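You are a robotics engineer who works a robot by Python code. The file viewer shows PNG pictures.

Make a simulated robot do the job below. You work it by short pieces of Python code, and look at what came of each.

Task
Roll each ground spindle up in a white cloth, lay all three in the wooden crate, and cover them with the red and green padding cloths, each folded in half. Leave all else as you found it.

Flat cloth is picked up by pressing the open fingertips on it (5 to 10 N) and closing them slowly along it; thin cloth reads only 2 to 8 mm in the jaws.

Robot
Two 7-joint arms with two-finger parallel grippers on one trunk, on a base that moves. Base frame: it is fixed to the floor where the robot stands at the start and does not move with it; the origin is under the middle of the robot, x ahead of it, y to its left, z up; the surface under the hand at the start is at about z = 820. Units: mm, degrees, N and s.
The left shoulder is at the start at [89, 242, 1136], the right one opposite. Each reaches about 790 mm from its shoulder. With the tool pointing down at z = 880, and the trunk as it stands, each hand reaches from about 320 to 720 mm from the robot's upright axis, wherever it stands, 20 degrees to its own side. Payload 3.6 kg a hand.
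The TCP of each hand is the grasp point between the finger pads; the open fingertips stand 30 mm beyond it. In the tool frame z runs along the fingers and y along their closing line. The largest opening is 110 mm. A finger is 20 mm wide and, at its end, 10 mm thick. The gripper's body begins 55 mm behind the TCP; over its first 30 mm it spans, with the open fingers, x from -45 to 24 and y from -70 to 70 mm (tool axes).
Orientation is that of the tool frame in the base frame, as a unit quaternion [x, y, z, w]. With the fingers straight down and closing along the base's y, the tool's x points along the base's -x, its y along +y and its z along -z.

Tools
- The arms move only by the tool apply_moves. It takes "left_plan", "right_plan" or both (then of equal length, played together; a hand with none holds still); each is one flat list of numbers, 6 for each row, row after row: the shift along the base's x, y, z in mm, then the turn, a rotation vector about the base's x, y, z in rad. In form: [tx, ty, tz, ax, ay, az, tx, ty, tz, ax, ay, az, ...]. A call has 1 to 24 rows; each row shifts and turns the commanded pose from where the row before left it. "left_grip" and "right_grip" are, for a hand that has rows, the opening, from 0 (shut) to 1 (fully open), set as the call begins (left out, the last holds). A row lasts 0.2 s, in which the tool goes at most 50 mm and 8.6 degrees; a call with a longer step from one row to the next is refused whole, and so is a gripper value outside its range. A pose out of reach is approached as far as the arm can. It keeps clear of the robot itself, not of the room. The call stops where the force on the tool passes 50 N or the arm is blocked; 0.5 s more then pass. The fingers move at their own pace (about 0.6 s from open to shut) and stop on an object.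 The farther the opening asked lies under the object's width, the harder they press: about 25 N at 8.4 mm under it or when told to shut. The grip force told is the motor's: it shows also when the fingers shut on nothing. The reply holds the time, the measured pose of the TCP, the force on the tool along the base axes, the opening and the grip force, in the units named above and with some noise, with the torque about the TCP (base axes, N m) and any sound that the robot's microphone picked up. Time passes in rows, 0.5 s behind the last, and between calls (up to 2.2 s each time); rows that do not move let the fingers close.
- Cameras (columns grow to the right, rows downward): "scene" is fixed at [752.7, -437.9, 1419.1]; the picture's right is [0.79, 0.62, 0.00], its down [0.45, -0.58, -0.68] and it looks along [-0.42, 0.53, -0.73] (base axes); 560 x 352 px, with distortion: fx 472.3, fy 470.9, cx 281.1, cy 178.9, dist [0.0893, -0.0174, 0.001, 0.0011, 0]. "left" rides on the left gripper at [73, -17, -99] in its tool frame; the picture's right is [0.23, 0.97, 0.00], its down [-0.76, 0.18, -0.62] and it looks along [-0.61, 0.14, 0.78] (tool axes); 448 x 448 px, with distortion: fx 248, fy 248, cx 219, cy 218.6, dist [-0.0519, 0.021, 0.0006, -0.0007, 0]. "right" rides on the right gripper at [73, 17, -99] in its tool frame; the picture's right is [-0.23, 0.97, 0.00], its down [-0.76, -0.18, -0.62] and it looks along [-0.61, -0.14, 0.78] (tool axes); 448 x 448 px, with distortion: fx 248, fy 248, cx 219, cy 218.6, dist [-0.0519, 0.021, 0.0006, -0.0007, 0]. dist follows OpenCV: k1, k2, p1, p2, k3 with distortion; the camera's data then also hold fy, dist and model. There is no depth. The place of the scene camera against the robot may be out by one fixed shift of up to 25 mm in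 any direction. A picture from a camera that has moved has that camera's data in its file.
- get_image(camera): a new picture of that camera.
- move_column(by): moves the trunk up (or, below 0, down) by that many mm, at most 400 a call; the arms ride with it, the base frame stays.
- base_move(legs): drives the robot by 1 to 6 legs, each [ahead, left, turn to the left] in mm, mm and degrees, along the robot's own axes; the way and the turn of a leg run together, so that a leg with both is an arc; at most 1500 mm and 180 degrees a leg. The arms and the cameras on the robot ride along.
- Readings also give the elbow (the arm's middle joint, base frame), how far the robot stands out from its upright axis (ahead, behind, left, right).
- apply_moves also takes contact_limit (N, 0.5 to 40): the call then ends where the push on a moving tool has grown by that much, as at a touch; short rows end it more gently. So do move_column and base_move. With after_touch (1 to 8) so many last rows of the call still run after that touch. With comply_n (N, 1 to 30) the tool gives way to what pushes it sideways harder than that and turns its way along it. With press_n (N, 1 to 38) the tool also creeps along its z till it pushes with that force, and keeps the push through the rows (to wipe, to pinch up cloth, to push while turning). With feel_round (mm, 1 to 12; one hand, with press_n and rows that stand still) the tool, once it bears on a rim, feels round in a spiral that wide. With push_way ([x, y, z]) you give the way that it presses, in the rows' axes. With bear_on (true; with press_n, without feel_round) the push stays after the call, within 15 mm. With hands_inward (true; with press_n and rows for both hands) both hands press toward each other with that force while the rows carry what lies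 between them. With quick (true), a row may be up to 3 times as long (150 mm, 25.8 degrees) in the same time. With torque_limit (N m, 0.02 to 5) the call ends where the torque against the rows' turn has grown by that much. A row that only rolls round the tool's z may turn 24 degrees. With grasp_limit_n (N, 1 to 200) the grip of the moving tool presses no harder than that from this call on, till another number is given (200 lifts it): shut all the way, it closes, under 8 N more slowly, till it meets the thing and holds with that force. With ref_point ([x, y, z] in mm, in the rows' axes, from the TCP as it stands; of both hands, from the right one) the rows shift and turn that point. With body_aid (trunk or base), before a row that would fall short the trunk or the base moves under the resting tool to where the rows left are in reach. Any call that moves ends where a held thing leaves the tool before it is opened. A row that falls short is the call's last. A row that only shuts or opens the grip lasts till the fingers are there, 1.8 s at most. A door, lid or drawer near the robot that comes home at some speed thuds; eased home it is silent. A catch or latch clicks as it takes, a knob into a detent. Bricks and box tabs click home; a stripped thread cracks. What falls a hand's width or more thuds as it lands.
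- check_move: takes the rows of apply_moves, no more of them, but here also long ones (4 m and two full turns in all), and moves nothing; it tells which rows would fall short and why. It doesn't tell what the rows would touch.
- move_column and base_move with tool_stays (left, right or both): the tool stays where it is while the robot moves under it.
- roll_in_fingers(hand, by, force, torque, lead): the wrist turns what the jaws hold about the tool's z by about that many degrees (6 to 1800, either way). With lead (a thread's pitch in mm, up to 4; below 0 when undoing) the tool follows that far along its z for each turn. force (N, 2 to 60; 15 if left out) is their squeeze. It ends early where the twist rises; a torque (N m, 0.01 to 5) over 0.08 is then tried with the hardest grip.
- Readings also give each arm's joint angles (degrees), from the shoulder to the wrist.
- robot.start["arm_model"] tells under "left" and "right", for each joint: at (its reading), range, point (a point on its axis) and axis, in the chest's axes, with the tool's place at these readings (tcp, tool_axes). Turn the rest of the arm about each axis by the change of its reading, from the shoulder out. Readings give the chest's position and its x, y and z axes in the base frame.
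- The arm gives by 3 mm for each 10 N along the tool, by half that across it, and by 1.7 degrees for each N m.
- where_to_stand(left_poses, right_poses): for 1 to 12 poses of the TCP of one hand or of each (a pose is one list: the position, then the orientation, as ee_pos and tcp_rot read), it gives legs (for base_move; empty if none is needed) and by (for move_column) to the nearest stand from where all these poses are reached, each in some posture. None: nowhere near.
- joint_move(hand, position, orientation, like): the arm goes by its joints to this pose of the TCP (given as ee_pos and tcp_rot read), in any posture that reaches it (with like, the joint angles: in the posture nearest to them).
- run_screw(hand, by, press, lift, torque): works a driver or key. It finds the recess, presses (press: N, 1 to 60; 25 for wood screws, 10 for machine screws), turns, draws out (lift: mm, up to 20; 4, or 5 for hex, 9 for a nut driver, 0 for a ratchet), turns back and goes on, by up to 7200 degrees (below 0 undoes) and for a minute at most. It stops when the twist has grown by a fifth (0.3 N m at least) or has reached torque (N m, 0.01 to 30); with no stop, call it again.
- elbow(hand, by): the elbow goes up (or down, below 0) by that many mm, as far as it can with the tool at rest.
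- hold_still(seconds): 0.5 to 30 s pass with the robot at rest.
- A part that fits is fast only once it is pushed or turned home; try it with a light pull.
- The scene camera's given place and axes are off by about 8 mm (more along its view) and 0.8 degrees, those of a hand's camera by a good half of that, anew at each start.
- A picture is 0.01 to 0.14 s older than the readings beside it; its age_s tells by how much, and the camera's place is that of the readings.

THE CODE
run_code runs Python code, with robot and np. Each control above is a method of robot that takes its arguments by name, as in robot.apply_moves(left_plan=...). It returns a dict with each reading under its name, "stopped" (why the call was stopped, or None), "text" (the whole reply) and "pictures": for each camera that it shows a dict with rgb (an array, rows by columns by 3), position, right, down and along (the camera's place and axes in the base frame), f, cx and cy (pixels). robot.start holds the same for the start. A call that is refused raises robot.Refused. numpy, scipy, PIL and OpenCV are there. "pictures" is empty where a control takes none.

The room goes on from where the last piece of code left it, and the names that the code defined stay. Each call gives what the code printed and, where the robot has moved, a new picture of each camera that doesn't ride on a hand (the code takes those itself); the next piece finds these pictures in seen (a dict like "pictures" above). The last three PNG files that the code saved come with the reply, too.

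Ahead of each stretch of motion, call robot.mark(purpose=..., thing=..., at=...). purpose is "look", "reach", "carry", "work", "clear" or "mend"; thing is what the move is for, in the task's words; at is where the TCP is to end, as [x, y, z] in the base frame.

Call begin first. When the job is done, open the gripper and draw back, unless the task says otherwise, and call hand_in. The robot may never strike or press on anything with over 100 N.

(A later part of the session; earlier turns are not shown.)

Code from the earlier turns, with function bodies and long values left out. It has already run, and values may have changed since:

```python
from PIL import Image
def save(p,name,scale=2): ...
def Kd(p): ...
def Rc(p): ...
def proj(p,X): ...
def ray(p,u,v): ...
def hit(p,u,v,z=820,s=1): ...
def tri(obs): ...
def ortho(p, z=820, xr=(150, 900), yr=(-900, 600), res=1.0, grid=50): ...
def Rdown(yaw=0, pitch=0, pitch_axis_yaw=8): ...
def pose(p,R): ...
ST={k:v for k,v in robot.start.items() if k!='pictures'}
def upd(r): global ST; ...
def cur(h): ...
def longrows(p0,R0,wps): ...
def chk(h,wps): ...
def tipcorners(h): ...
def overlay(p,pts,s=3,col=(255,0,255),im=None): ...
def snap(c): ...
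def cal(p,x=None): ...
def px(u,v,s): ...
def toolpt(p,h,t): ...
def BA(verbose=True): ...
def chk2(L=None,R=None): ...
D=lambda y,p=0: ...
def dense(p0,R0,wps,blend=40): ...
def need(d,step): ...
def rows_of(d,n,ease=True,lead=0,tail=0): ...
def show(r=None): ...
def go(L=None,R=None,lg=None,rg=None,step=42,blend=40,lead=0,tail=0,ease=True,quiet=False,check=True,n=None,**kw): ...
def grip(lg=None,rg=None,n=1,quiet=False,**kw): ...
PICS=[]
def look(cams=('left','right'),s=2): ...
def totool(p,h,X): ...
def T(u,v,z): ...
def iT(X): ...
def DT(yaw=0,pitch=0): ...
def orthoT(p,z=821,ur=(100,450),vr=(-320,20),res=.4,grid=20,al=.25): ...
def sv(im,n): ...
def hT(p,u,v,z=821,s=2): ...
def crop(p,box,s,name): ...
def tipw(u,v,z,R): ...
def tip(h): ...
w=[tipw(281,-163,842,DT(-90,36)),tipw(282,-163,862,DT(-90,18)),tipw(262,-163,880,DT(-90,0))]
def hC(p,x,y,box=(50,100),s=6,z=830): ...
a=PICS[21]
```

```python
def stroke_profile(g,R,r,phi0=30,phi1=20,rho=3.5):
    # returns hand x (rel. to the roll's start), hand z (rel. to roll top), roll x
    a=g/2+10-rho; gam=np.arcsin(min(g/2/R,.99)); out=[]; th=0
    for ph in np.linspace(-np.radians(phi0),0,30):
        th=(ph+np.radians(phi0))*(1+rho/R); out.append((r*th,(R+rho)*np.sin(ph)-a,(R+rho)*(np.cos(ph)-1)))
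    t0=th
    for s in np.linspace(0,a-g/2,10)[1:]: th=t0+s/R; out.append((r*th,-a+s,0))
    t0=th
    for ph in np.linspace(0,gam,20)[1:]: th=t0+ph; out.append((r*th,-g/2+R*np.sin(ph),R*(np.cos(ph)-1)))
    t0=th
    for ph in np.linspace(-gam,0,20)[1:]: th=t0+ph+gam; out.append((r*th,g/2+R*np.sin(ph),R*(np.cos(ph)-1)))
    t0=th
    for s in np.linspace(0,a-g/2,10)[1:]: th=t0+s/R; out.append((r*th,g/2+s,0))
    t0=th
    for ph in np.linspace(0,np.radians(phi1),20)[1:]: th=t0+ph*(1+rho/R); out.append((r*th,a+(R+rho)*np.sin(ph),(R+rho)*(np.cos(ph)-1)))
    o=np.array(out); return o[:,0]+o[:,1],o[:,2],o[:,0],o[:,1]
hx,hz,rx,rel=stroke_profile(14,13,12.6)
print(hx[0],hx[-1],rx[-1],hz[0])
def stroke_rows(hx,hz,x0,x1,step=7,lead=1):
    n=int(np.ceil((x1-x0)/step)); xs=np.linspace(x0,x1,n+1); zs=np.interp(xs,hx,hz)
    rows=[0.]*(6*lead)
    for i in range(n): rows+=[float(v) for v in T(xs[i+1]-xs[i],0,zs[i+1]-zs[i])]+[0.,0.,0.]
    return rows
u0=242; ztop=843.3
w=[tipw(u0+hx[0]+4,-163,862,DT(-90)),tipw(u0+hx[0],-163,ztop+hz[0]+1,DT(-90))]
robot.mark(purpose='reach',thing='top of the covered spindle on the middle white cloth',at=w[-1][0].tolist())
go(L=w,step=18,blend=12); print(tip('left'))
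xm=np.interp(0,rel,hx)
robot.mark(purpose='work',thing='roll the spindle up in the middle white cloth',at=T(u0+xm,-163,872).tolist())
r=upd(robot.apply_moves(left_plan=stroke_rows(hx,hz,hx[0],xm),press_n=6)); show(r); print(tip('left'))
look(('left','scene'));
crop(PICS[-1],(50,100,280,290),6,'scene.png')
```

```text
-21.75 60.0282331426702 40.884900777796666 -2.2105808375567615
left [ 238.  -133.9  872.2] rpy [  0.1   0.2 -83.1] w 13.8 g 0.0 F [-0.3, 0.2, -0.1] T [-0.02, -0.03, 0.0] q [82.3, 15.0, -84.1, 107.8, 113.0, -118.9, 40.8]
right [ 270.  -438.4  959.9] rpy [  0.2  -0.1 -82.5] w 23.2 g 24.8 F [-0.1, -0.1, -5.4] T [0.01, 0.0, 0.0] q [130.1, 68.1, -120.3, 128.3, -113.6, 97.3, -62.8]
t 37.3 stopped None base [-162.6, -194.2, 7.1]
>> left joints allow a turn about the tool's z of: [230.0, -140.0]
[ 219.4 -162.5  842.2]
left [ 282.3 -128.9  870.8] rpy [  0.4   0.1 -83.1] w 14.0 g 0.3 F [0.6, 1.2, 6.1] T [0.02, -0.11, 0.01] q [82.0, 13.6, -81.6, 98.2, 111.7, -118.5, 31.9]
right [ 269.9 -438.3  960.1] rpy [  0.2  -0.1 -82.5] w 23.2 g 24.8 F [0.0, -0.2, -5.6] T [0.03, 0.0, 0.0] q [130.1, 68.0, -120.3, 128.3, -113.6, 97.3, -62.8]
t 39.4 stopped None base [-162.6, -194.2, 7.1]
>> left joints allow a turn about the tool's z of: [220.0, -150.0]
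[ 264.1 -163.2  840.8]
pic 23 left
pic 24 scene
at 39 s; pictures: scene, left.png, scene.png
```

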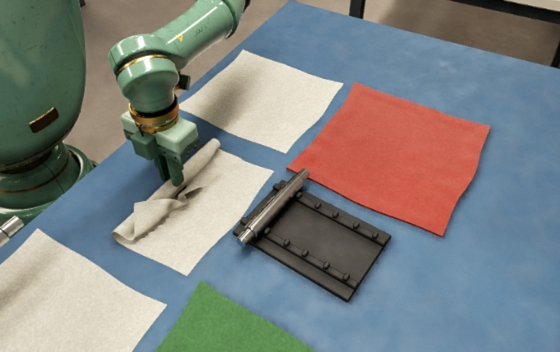

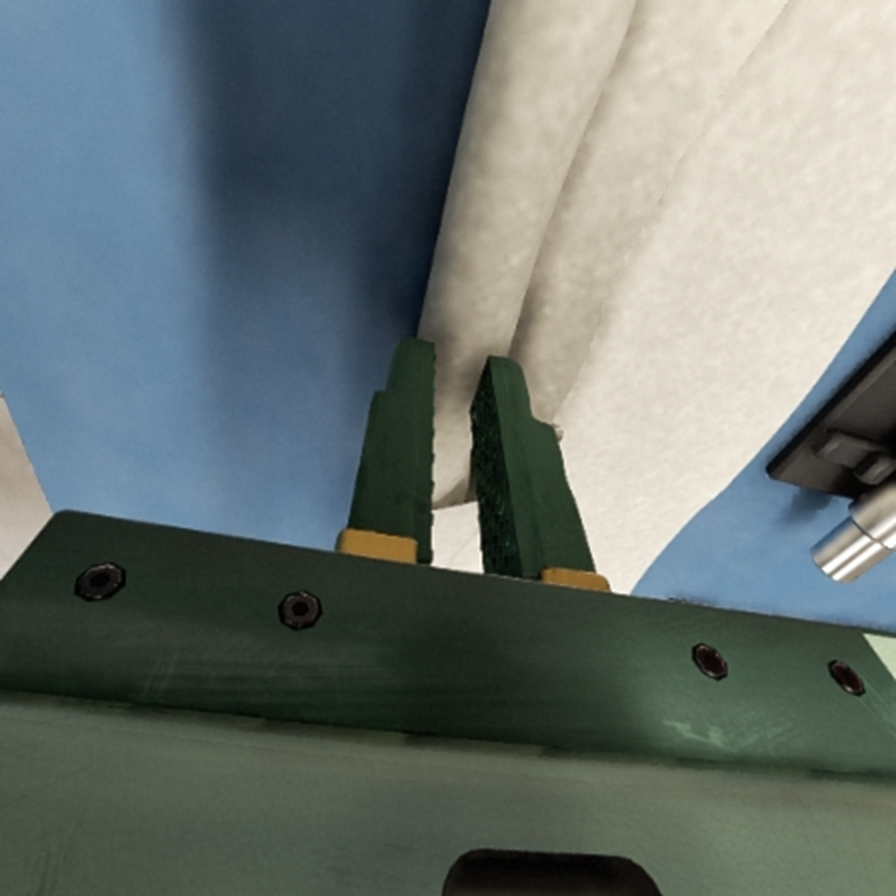

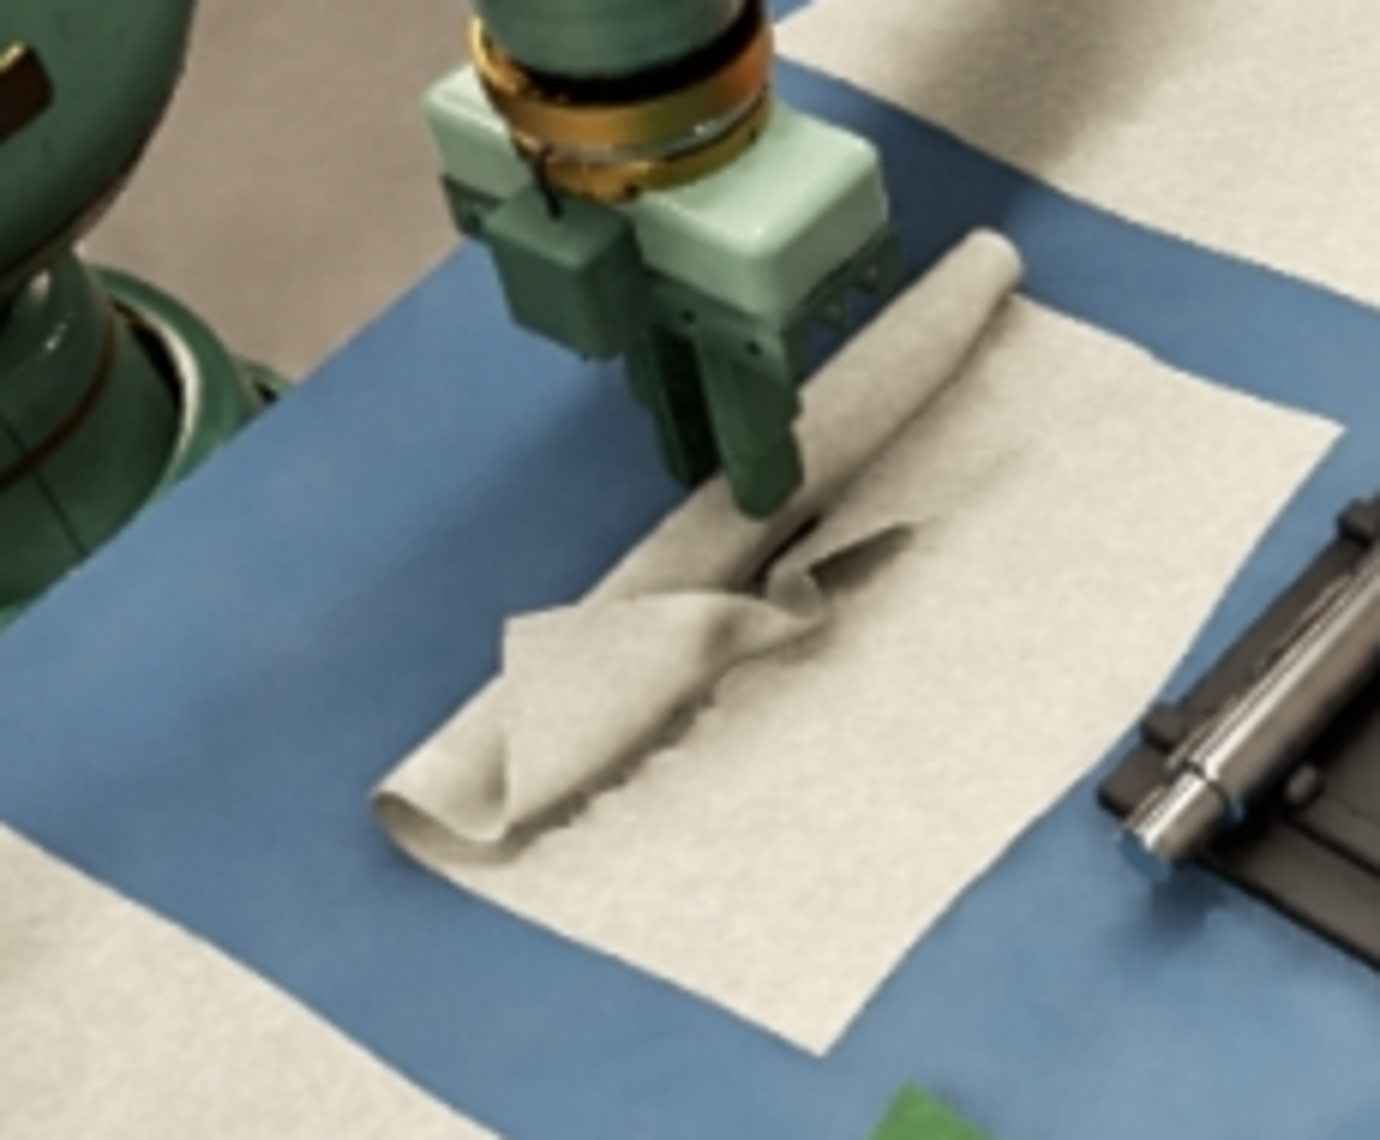

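```python
a=PICS[23]
sv(np.hstack([orthoT(a,z=820,ur=(200,400),vr=(-300,-30),res=.33,grid=10,al=.12),orthoT(PICS[24],z=822,ur=(200,400),vr=(-300,-30),res=.33,grid=10,al=.12)]),'a.png')
def enh(im,lo=2,hi=99.5):
    g=im.astype(float); a,b=np.percentile(g,lo),np.percentile(g,hi); return np.clip((g-a)/(b-a)*255,0,255).astype(np.uint8)
im=np.array(Image.fromarray(a['rgb'][0:260,180:420]).resize((960,1040),Image.BICUBIC))
sv(np.clip((im.astype(float)-120)*2,0,255).astype(np.uint8),'b.png')
```

```text
at 39 s; pictures: a.png, b.png
```

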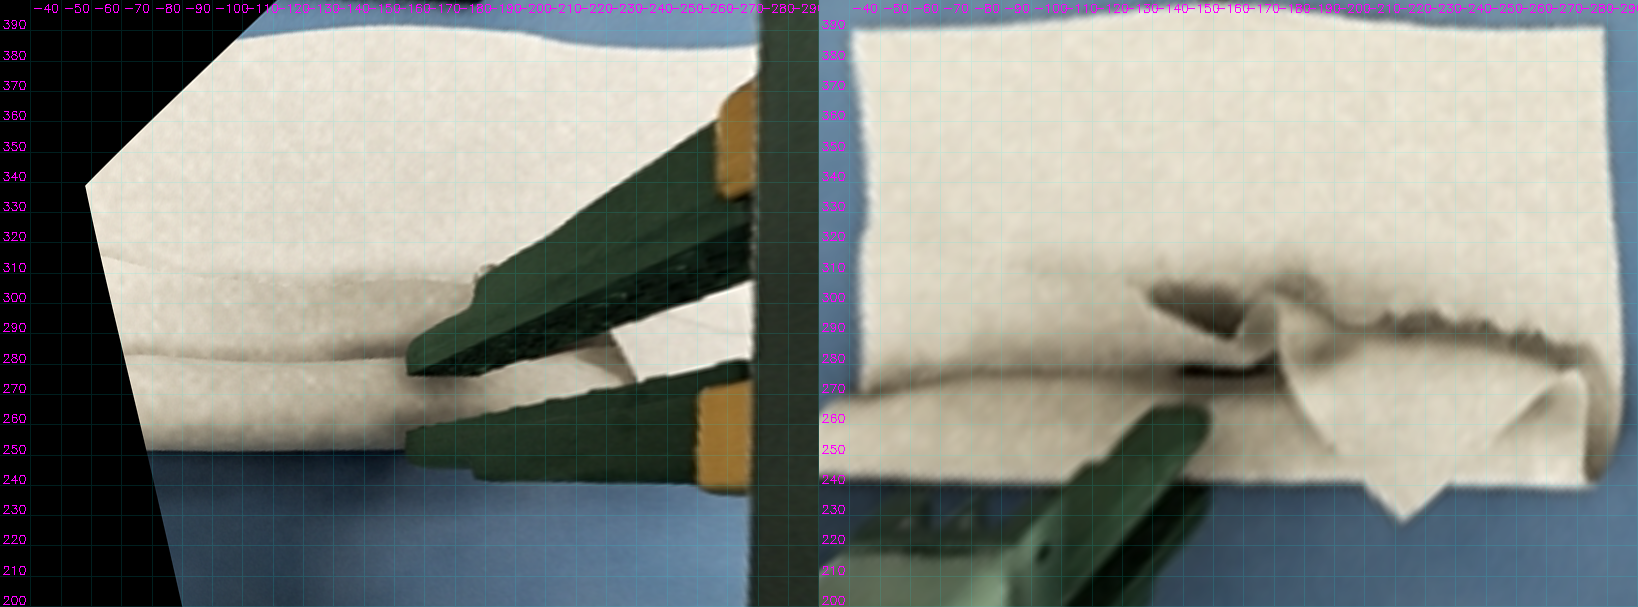

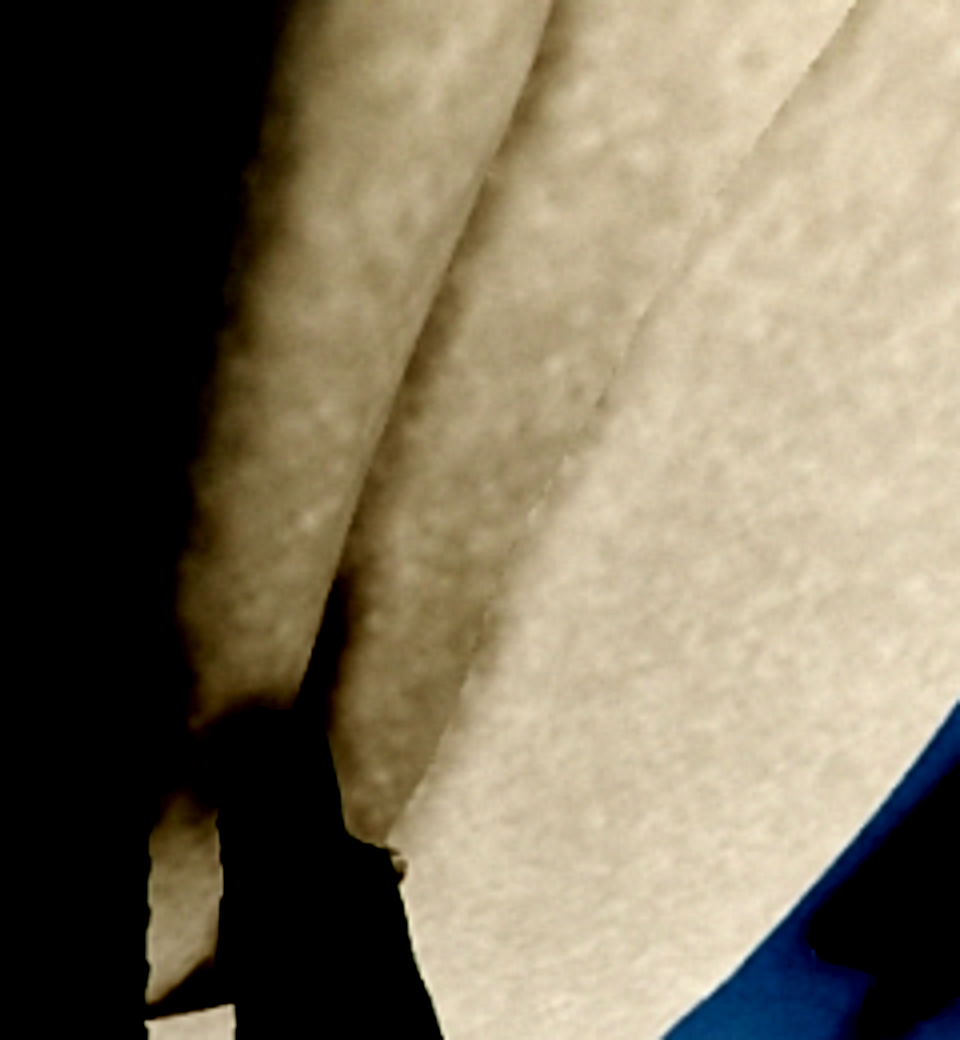

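```python
robot.mark(purpose='work',thing='roll the spindle up in the middle white cloth',at=T(u0+hx[-1],-163,872).tolist())
r=upd(robot.apply_moves(left_plan=stroke_rows(hx,hz,xm,hx[-1],lead=0),press_n=6)); show(r); print(tip('left'))
a=look(('left','scene'))[0];
crop(PICS[-1],(50,100,280,290),6,'scene.png')
sv(orthoT(a,z=832,ur=(230,400),vr=(-300,-30),res=.25,grid=10,al=.15),'a.png')
```

```text
left [ 319.7 -123.9  872.3] rpy [  0.    0.2 -83.1] w 14.0 g 0.1 F [-1.4, 0.4, 7.3] T [0.05, 0.04, 0.0] q [82.3, 11.5, -79.4, 88.7, 111.3, -118.3, 24.1]
right [ 269.5 -438.3  960.4] rpy [  0.2  -0.1 -82.5] w 23.2 g 24.9 F [-0.1, -0.3, -5.7] T [0.04, -0.01, 0.0] q [130.1, 68.0, -120.3, 128.3, -113.6, 97.3, -62.8]
t 41.1 stopped None base [-162.6, -194.2, 7.1]
>> left joints allow a turn about the tool's z of: [210.0, -190.0]
[ 301.7 -162.9  842.3]
pic 25 left
pic 26 scene
at 41 s; pictures: scene, left.png, scene.png, a.png
```

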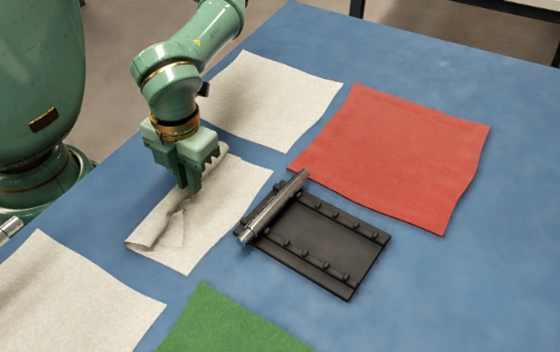

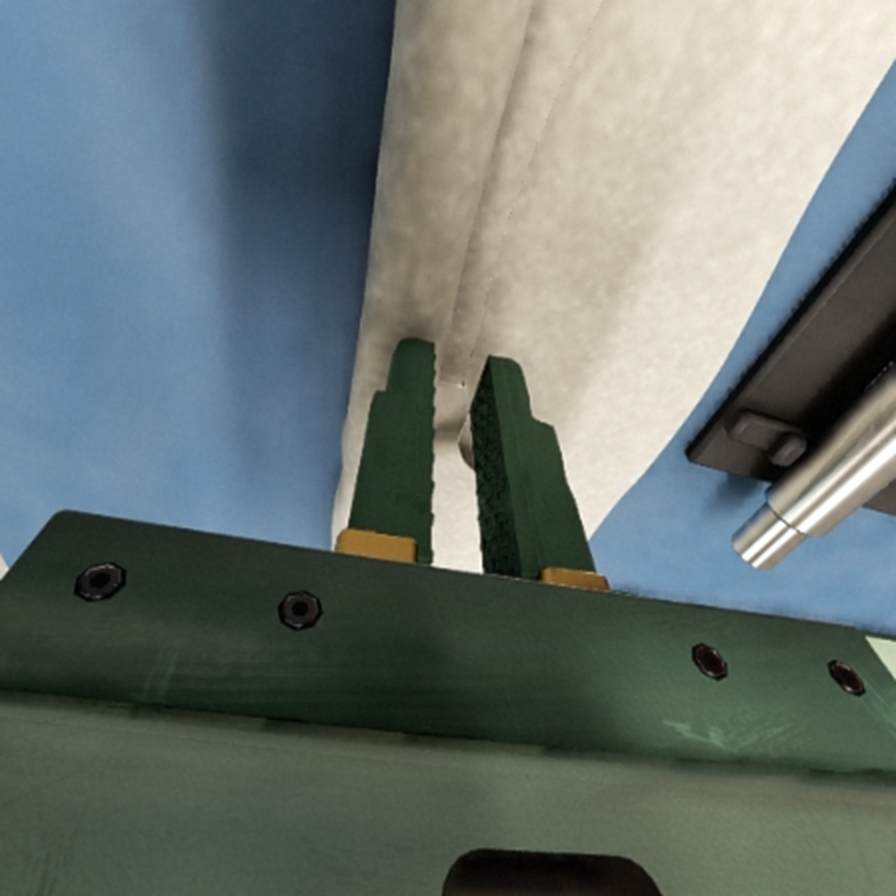

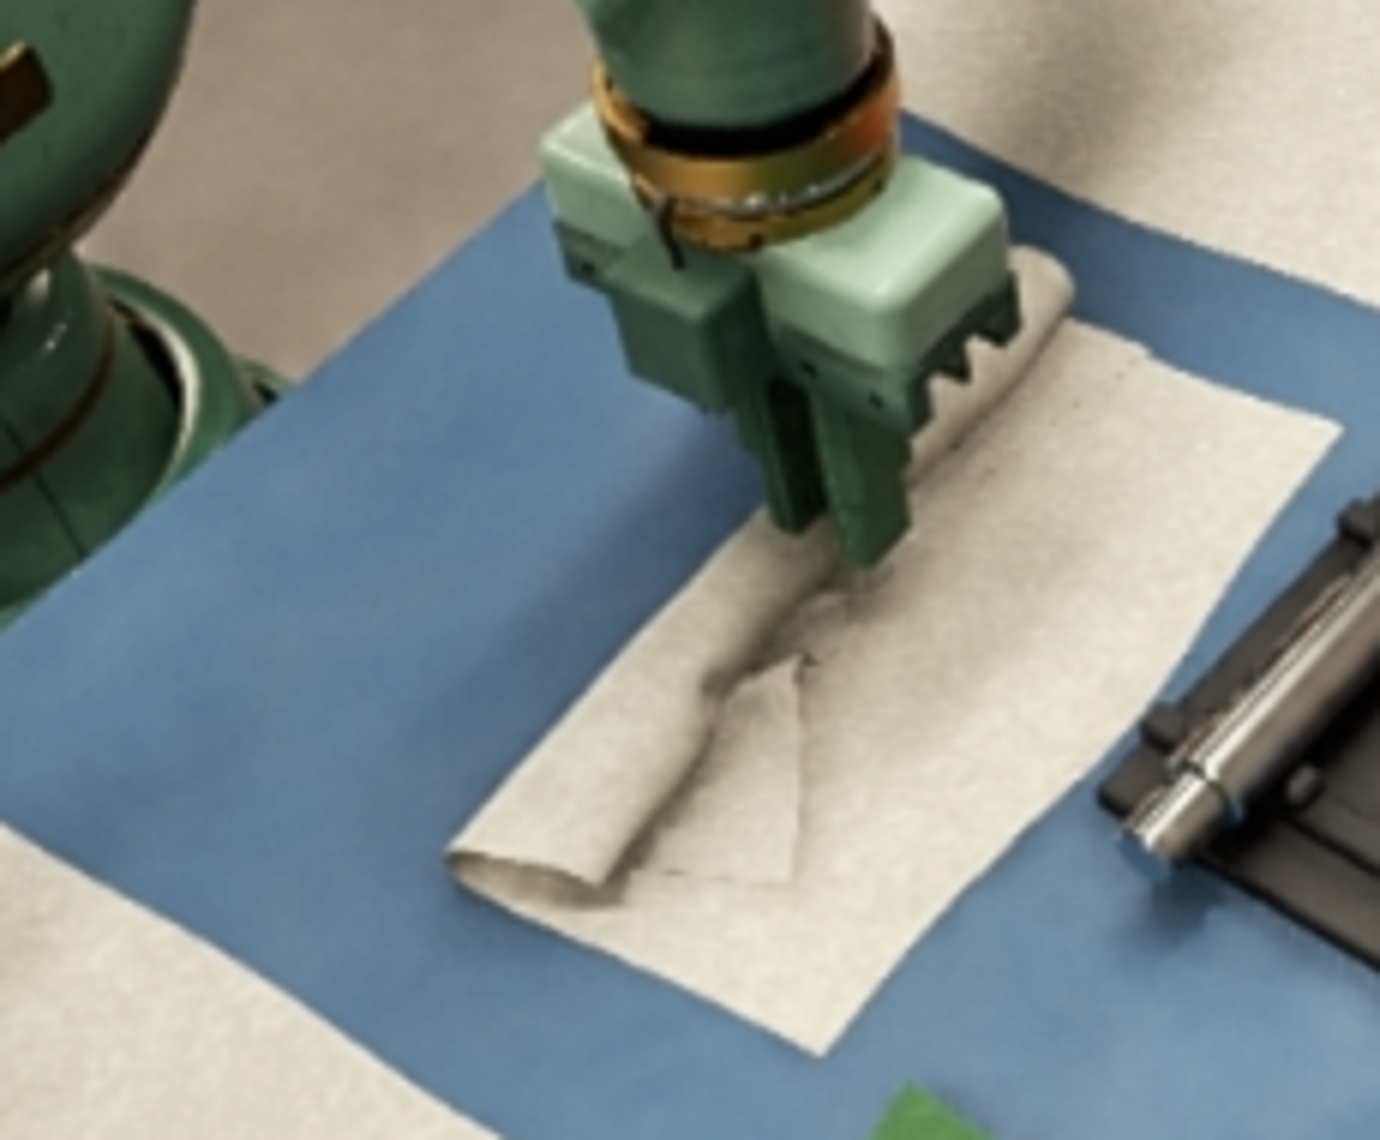

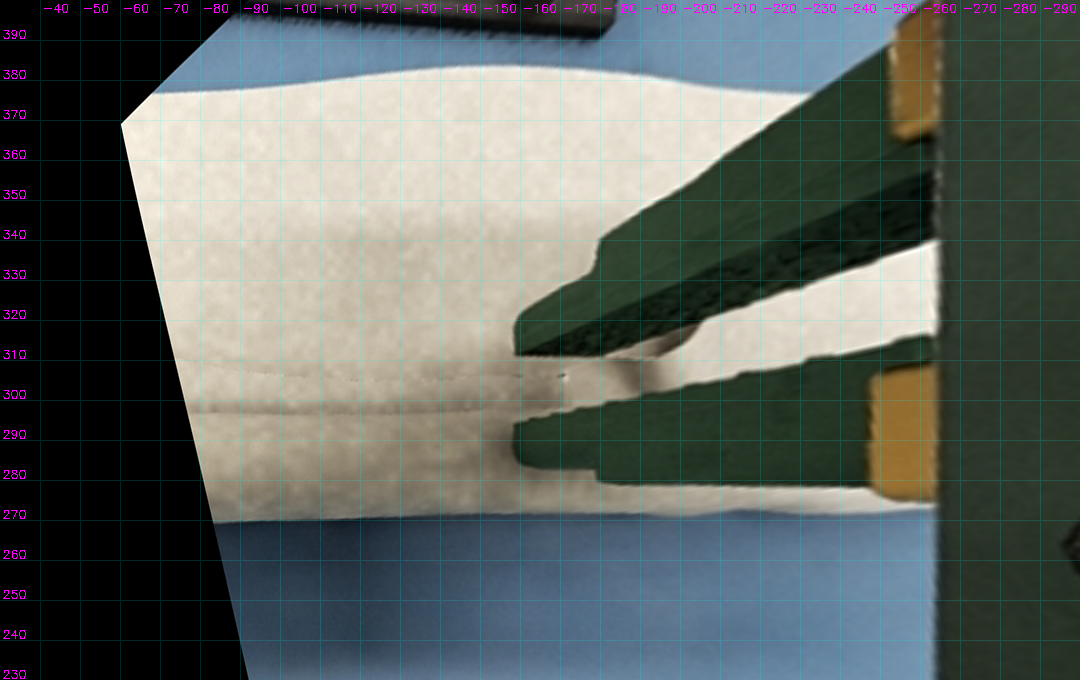

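```python
_cur=cur
OFF={'left':np.zeros(3),'right':np.zeros(3)}
def gop(h,wps,pressed=0,**kw):
    # after a press the commanded pose lies deeper than the measured one
    o=np.array([0,0,.3*pressed])
    wps=[(np.array(p)+o,R) for p,R in wps]
    return go(**{'L' if h=='left' else 'R':wps},**kw)
def roll_stroke(h,u0,v,ztop,R=13.5,r=13,yaw=-90,phi0=30,phi1=20,adv=None,pressed=6,thing='',first=False,press=6,dv=0):
    g=ST[h+'_gripper_width']; hx,hz,rx,rel=stroke_profile(g,R,r,phi0,phi1)
    x1=hx[-1] if adv is None else np.interp(adv,rx,hx)
    t=tip(h); Rr_=DT(yaw)
    w=[tipw(t[0]-2,t[1],max(ztop+12,t[2]),Rr_),tipw(u0+hx[0]+2,v,ztop+12,Rr_),tipw(u0+hx[0],v,ztop+hz[0]+1,Rr_)]
    if first: w=w[1:]
    robot.mark(purpose='work',thing=thing,at=T(u0+x1,v,ztop+30).tolist())
    rr=gop(h,w,pressed,step=20,blend=10,quiet=True); assert rr is not None and not rr['stopped'],rr and rr['text']
    print('start',tip(h),ST[h+'_wrist_force'])
    rr=upd(robot.apply_moves(**{h+'_plan':stroke_rows(hx,hz,hx[0],x1)},press_n=press))
    print('end',tip(h),ST[h+'_wrist_force'],rr['stopped'],'roll expected at',u0+np.interp(x1,hx,rx))
roll_stroke('left',285,-163,844,thing='roll the spindle up in the middle white cloth',pressed=7)
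a=look(('left','scene'))[0];
crop(PICS[-1],(70,110,300,300),6,'scene.png')
sv(orthoT(a,z=832,ur=(260,420),vr=(-300,-30),res=.25,grid=10,al=.15),'a.png')
```

```text
start [ 262.7 -162.5  842.2] [-0.3, 0.1, 0.4]
end [ 345.5 -162.1  842.2] [-0.1, 1.2, 5.5] None roll expected at 325.97741526063464
pic 27 left
pic 28 scene
at 47 s; pictures: scene, left.png, scene.png, a.png
```

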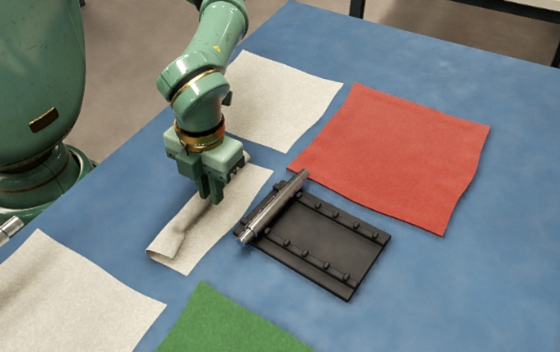

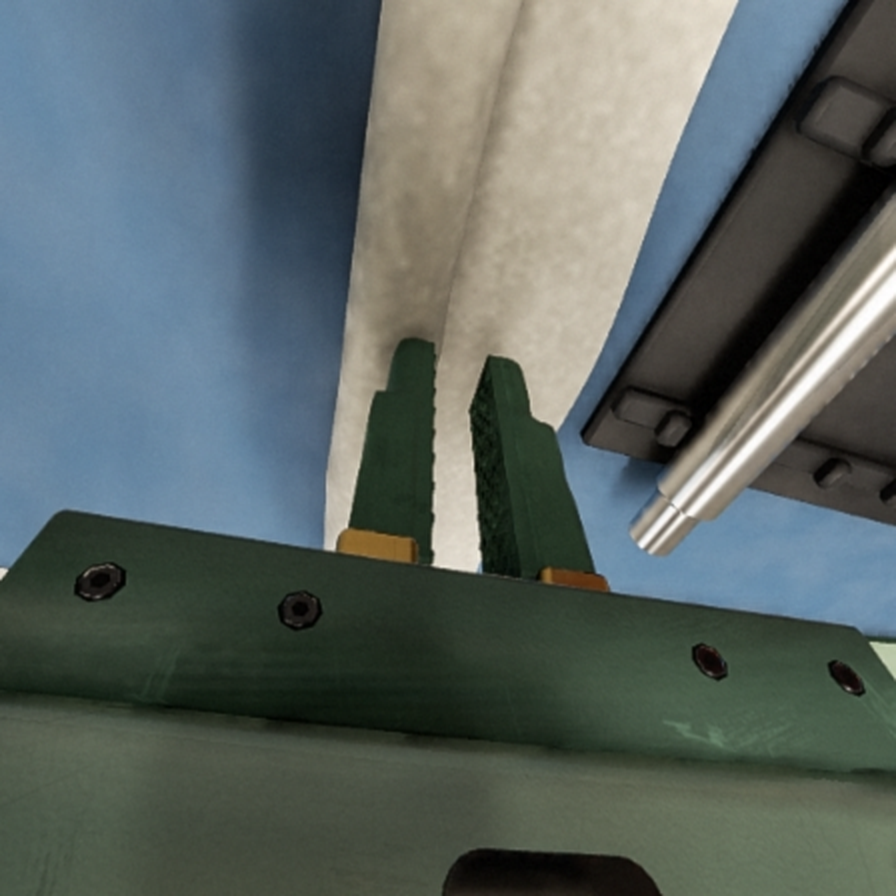

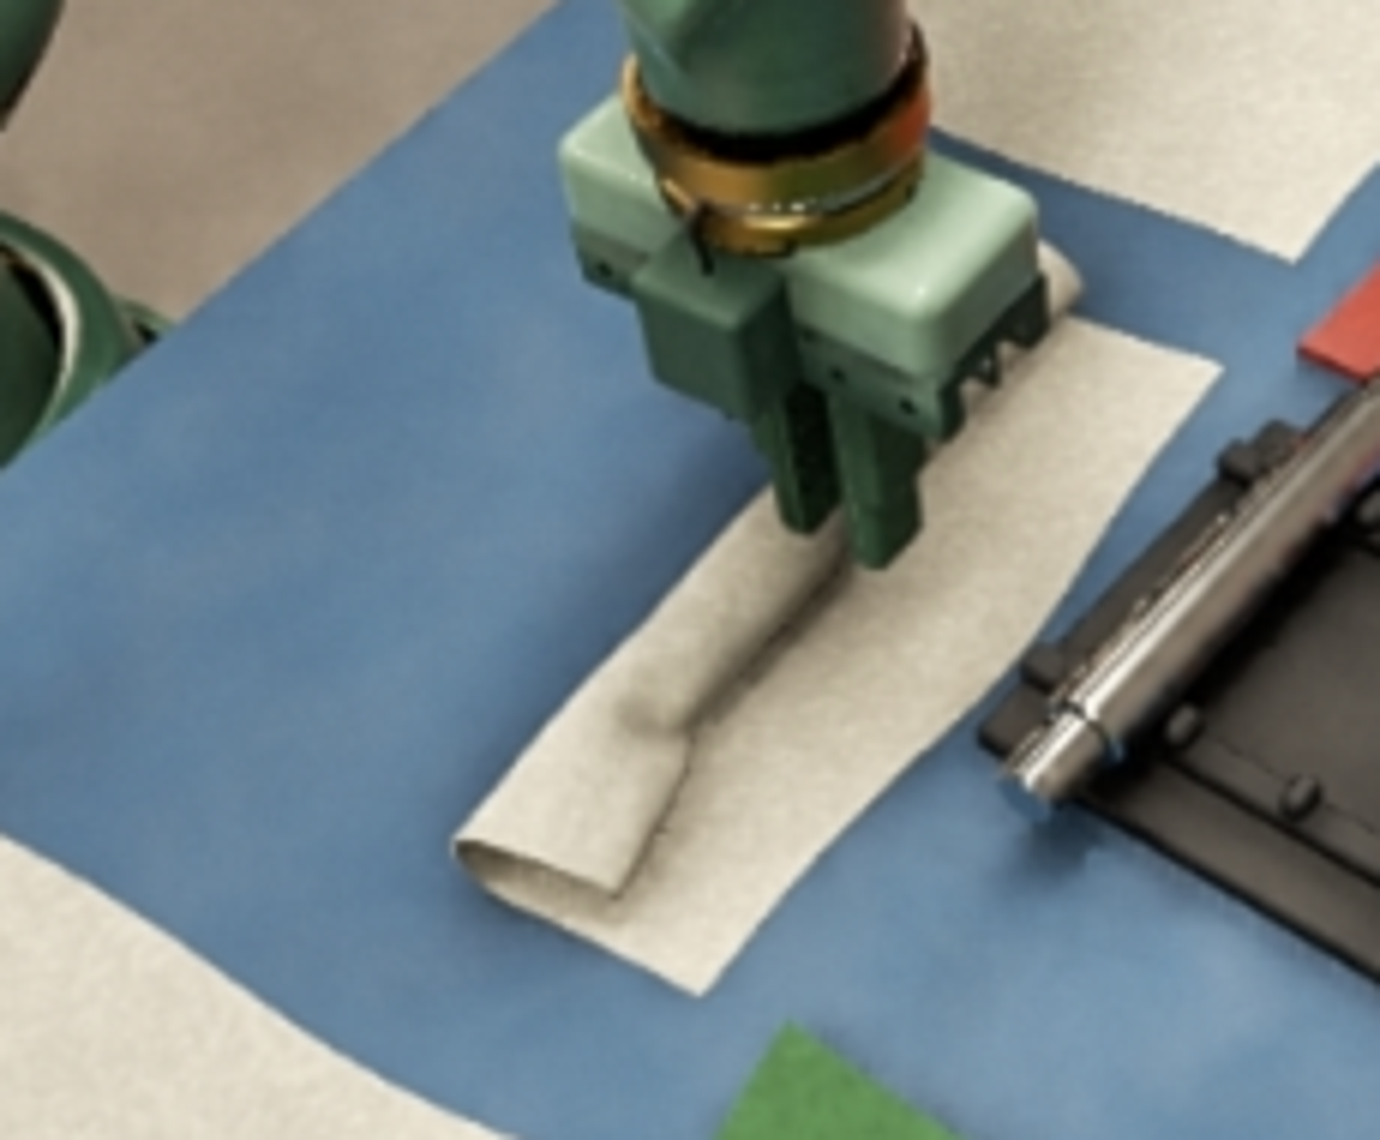

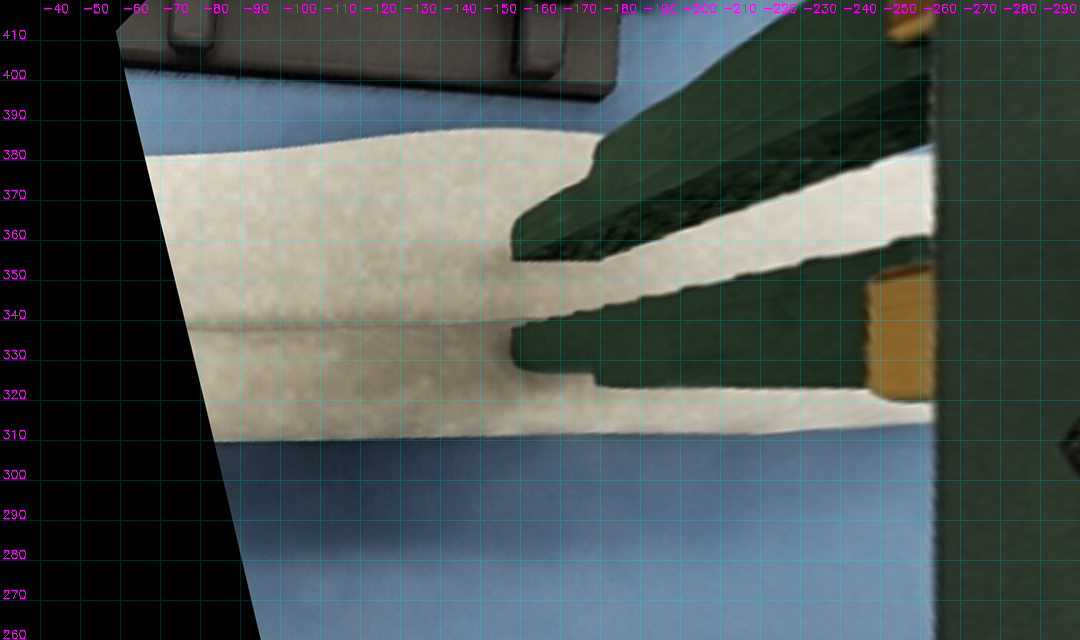

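```python
def roll_stroke(h,u0,v,ztop,R=13.5,r=13,yaw=-90,phi0=30,phi1=20,adv=None,pressed=6,thing='',first=False,press=6,g=None):
    kw={}
    if g is None: g=ST[h+'_gripper_width']
    else: kw['lg' if h=='left' else 'rg']=g/110
    hx,hz,rx,rel=stroke_profile(g,R,r,phi0,phi1)
    x1=hx[-1] if adv is None else np.interp(adv,rx,hx)
    t=tip(h); Rr_=DT(yaw)
    w=[tipw(t[0]-2,t[1],max(ztop+12,t[2]),Rr_),tipw(u0+hx[0]+2,v,ztop+12,Rr_),tipw(u0+hx[0],v,ztop+hz[0]+.5,Rr_)]
    if first: w=w[1:]
    robot.mark(purpose='work',thing=thing,at=T(u0+x1,v,ztop+30).tolist())
    rr=gop(h,w,pressed,step=20,blend=10,quiet=True,**kw); assert rr is not None and not rr['stopped'],rr and rr['text']
    print('start',tip(h),ST[h+'_wrist_force'],ST[h+'_gripper_width'])
    rr=upd(robot.apply_moves(**{h+'_plan':stroke_rows(hx,hz,hx[0],x1)},press_n=press))
    print('end',tip(h),ST[h+'_wrist_force'],rr['stopped'],'roll expected at',u0+np.interp(x1,hx,rx))
hx,hz,rx,rel=stroke_profile(19,14,13.3,42,22); print(hx[0],hx[-1],rx[-1],hz[0])
roll_stroke('left',326,-163,844,R=14,r=13.3,phi0=42,phi1=22,g=19,thing='roll the spindle up in the middle white cloth',pressed=5.5)
a=look(('left','scene'))[0];
crop(PICS[-1],(90,120,320,310),6,'scene.png')
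sv(orthoT(a,z=832,ur=(300,460),vr=(-300,-30),res=.25,grid=10,al=.15),'a.png')
```

```text
-27.70978561128002 73.31462466670538 50.75900928192693 -4.494965554145601
start [ 297.7 -163.3  840.1] [-0.9, -0.1, 1.2] 18.6
end [ 397.1 -164.5  840.2] [-5.7, -0.6, 8.2] None roll expected at 376.7590092819269
pic 29 left
pic 30 scene
at 52 s; pictures: scene, left.png, scene.png, a.png
```

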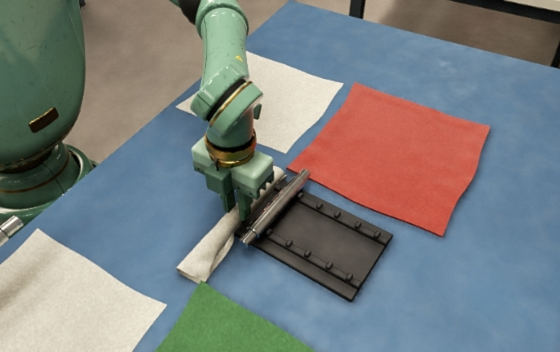

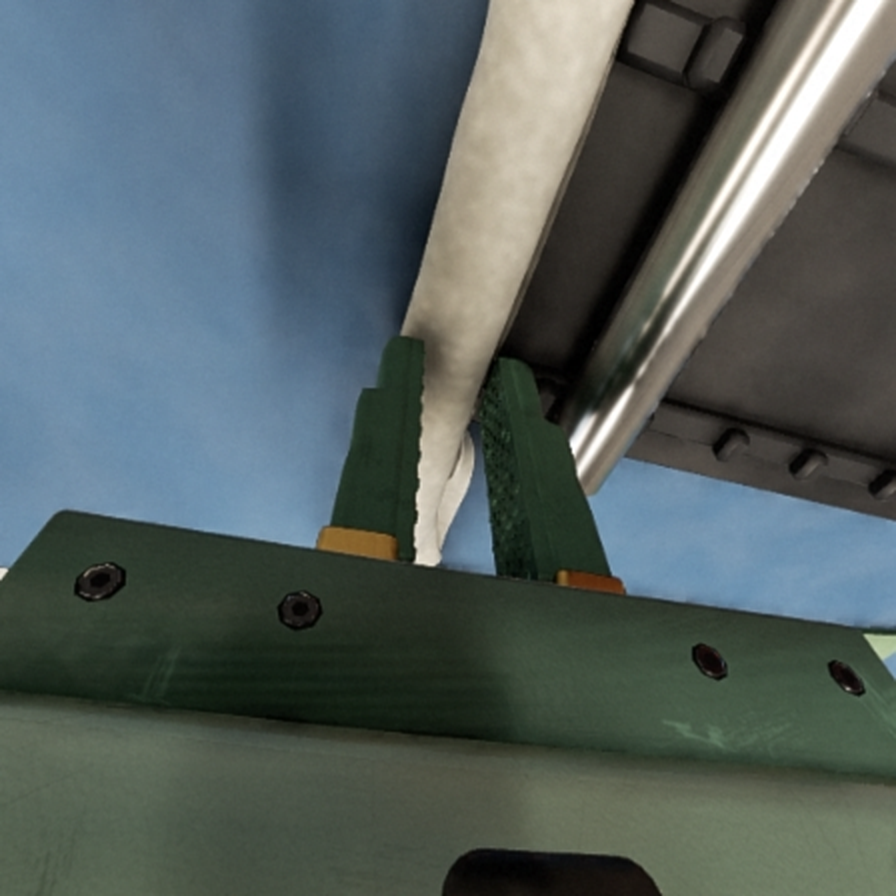

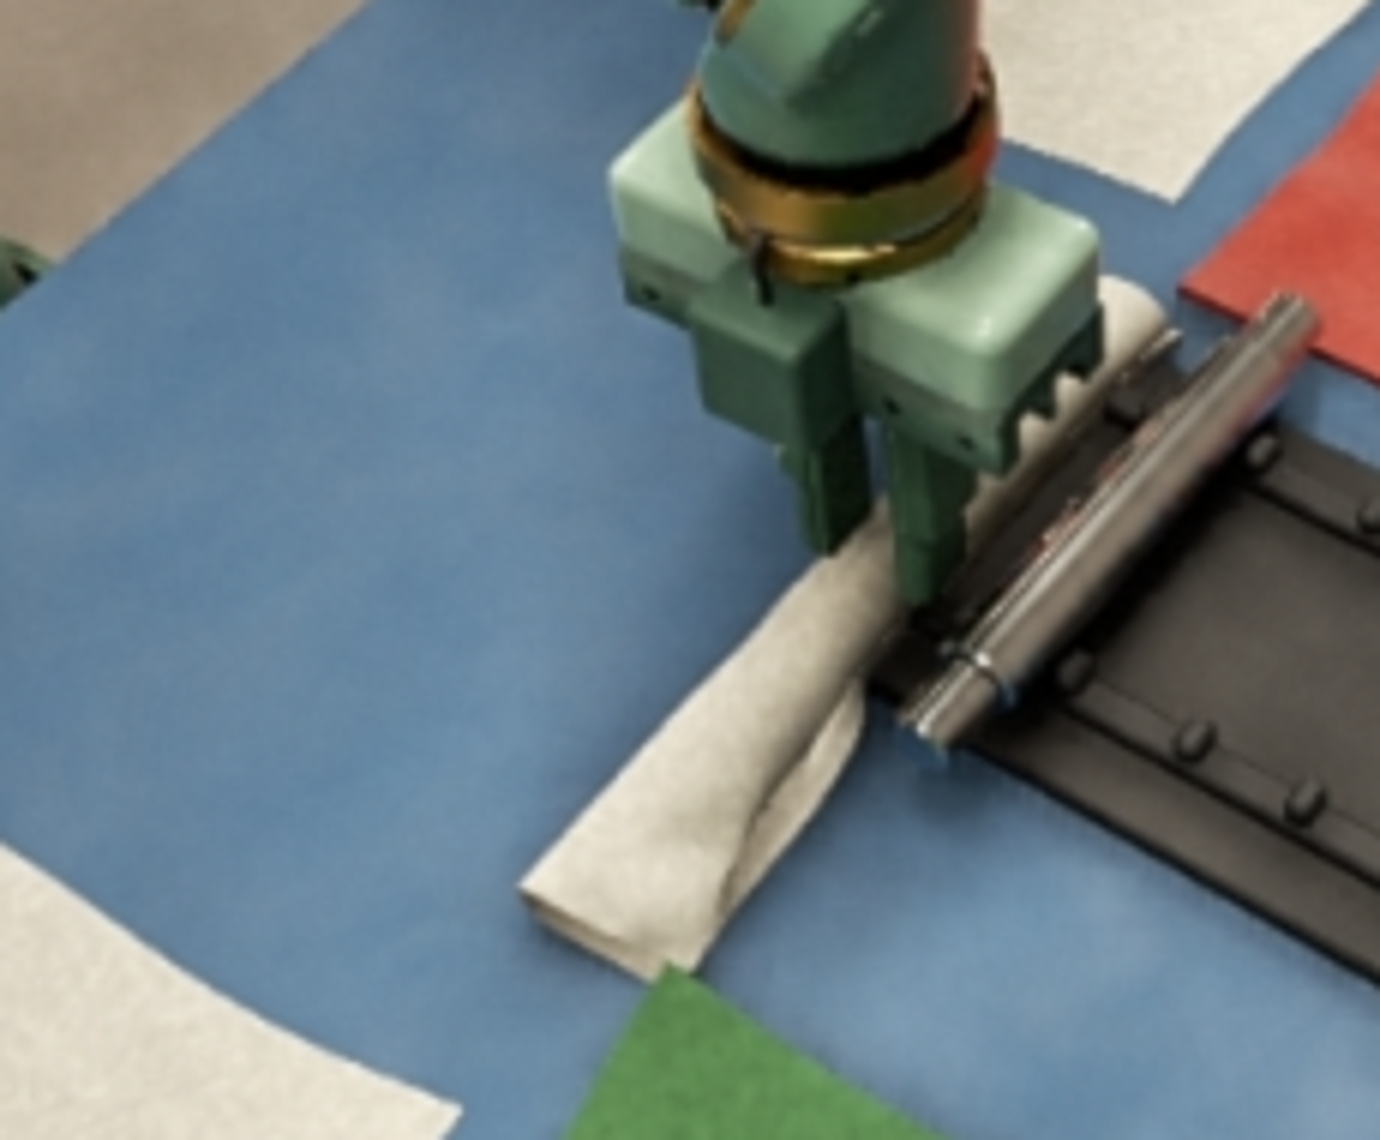

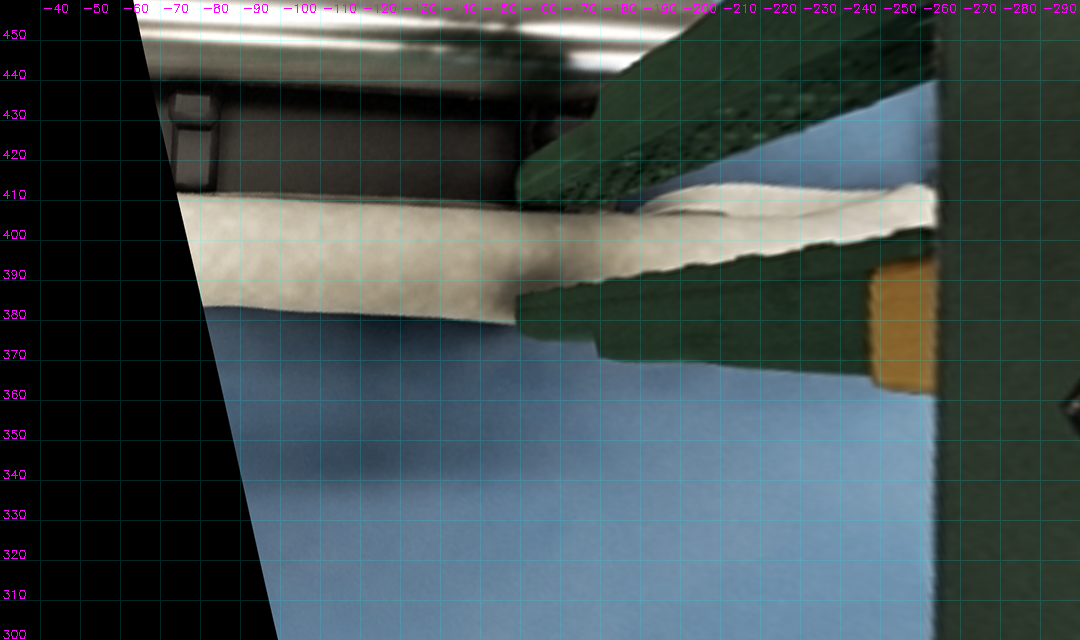

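```python
robot.mark(purpose='mend',thing='slide the rolled spindle back clear of the rack',at=T(338,-163,870).tolist())
d=T(-10,0.3,0)
r=upd(robot.apply_moves(left_plan=[float(d[0]),float(d[1]),0,0,0,0]*6,press_n=5)); show(r); print(tip('left'))
a=look(('left','scene'))[0];
crop(PICS[-1],(90,120,320,310),6,'scene.png')
sv(orthoT(a,z=832,ur=(280,440),vr=(-300,-30),res=.25,grid=10,al=.15),'a.png')
```

```text
left [ 355.9 -118.5  870.7] rpy [  0.5  -0.2 -83.1] w 18.6 g 0.1 F [-1.4, -0.5, 3.6] T [-0.02, -0.09, 0.0] q [83.4, 9.3, -78.8, 79.3, 109.5, -115.6, 15.5]
right [ 269.9 -438.6  960.2] rpy [  0.2  -0.1 -82.5] w 23.2 g 25.1 F [0.5, -0.5, -5.2] T [0.08, 0.07, -0.01] q [130.1, 68.1, -120.3, 128.3, -113.6, 97.3, -62.8]
t 53.8 stopped None base [-162.6, -194.2, 7.1]
>> left joints allow a turn about the tool's z of: [200.0, -190.0]
[ 338.5 -162.3  840.7]
pic 31 left
pic 32 scene
at 56 s; pictures: scene, left.png, scene.png, a.png
```

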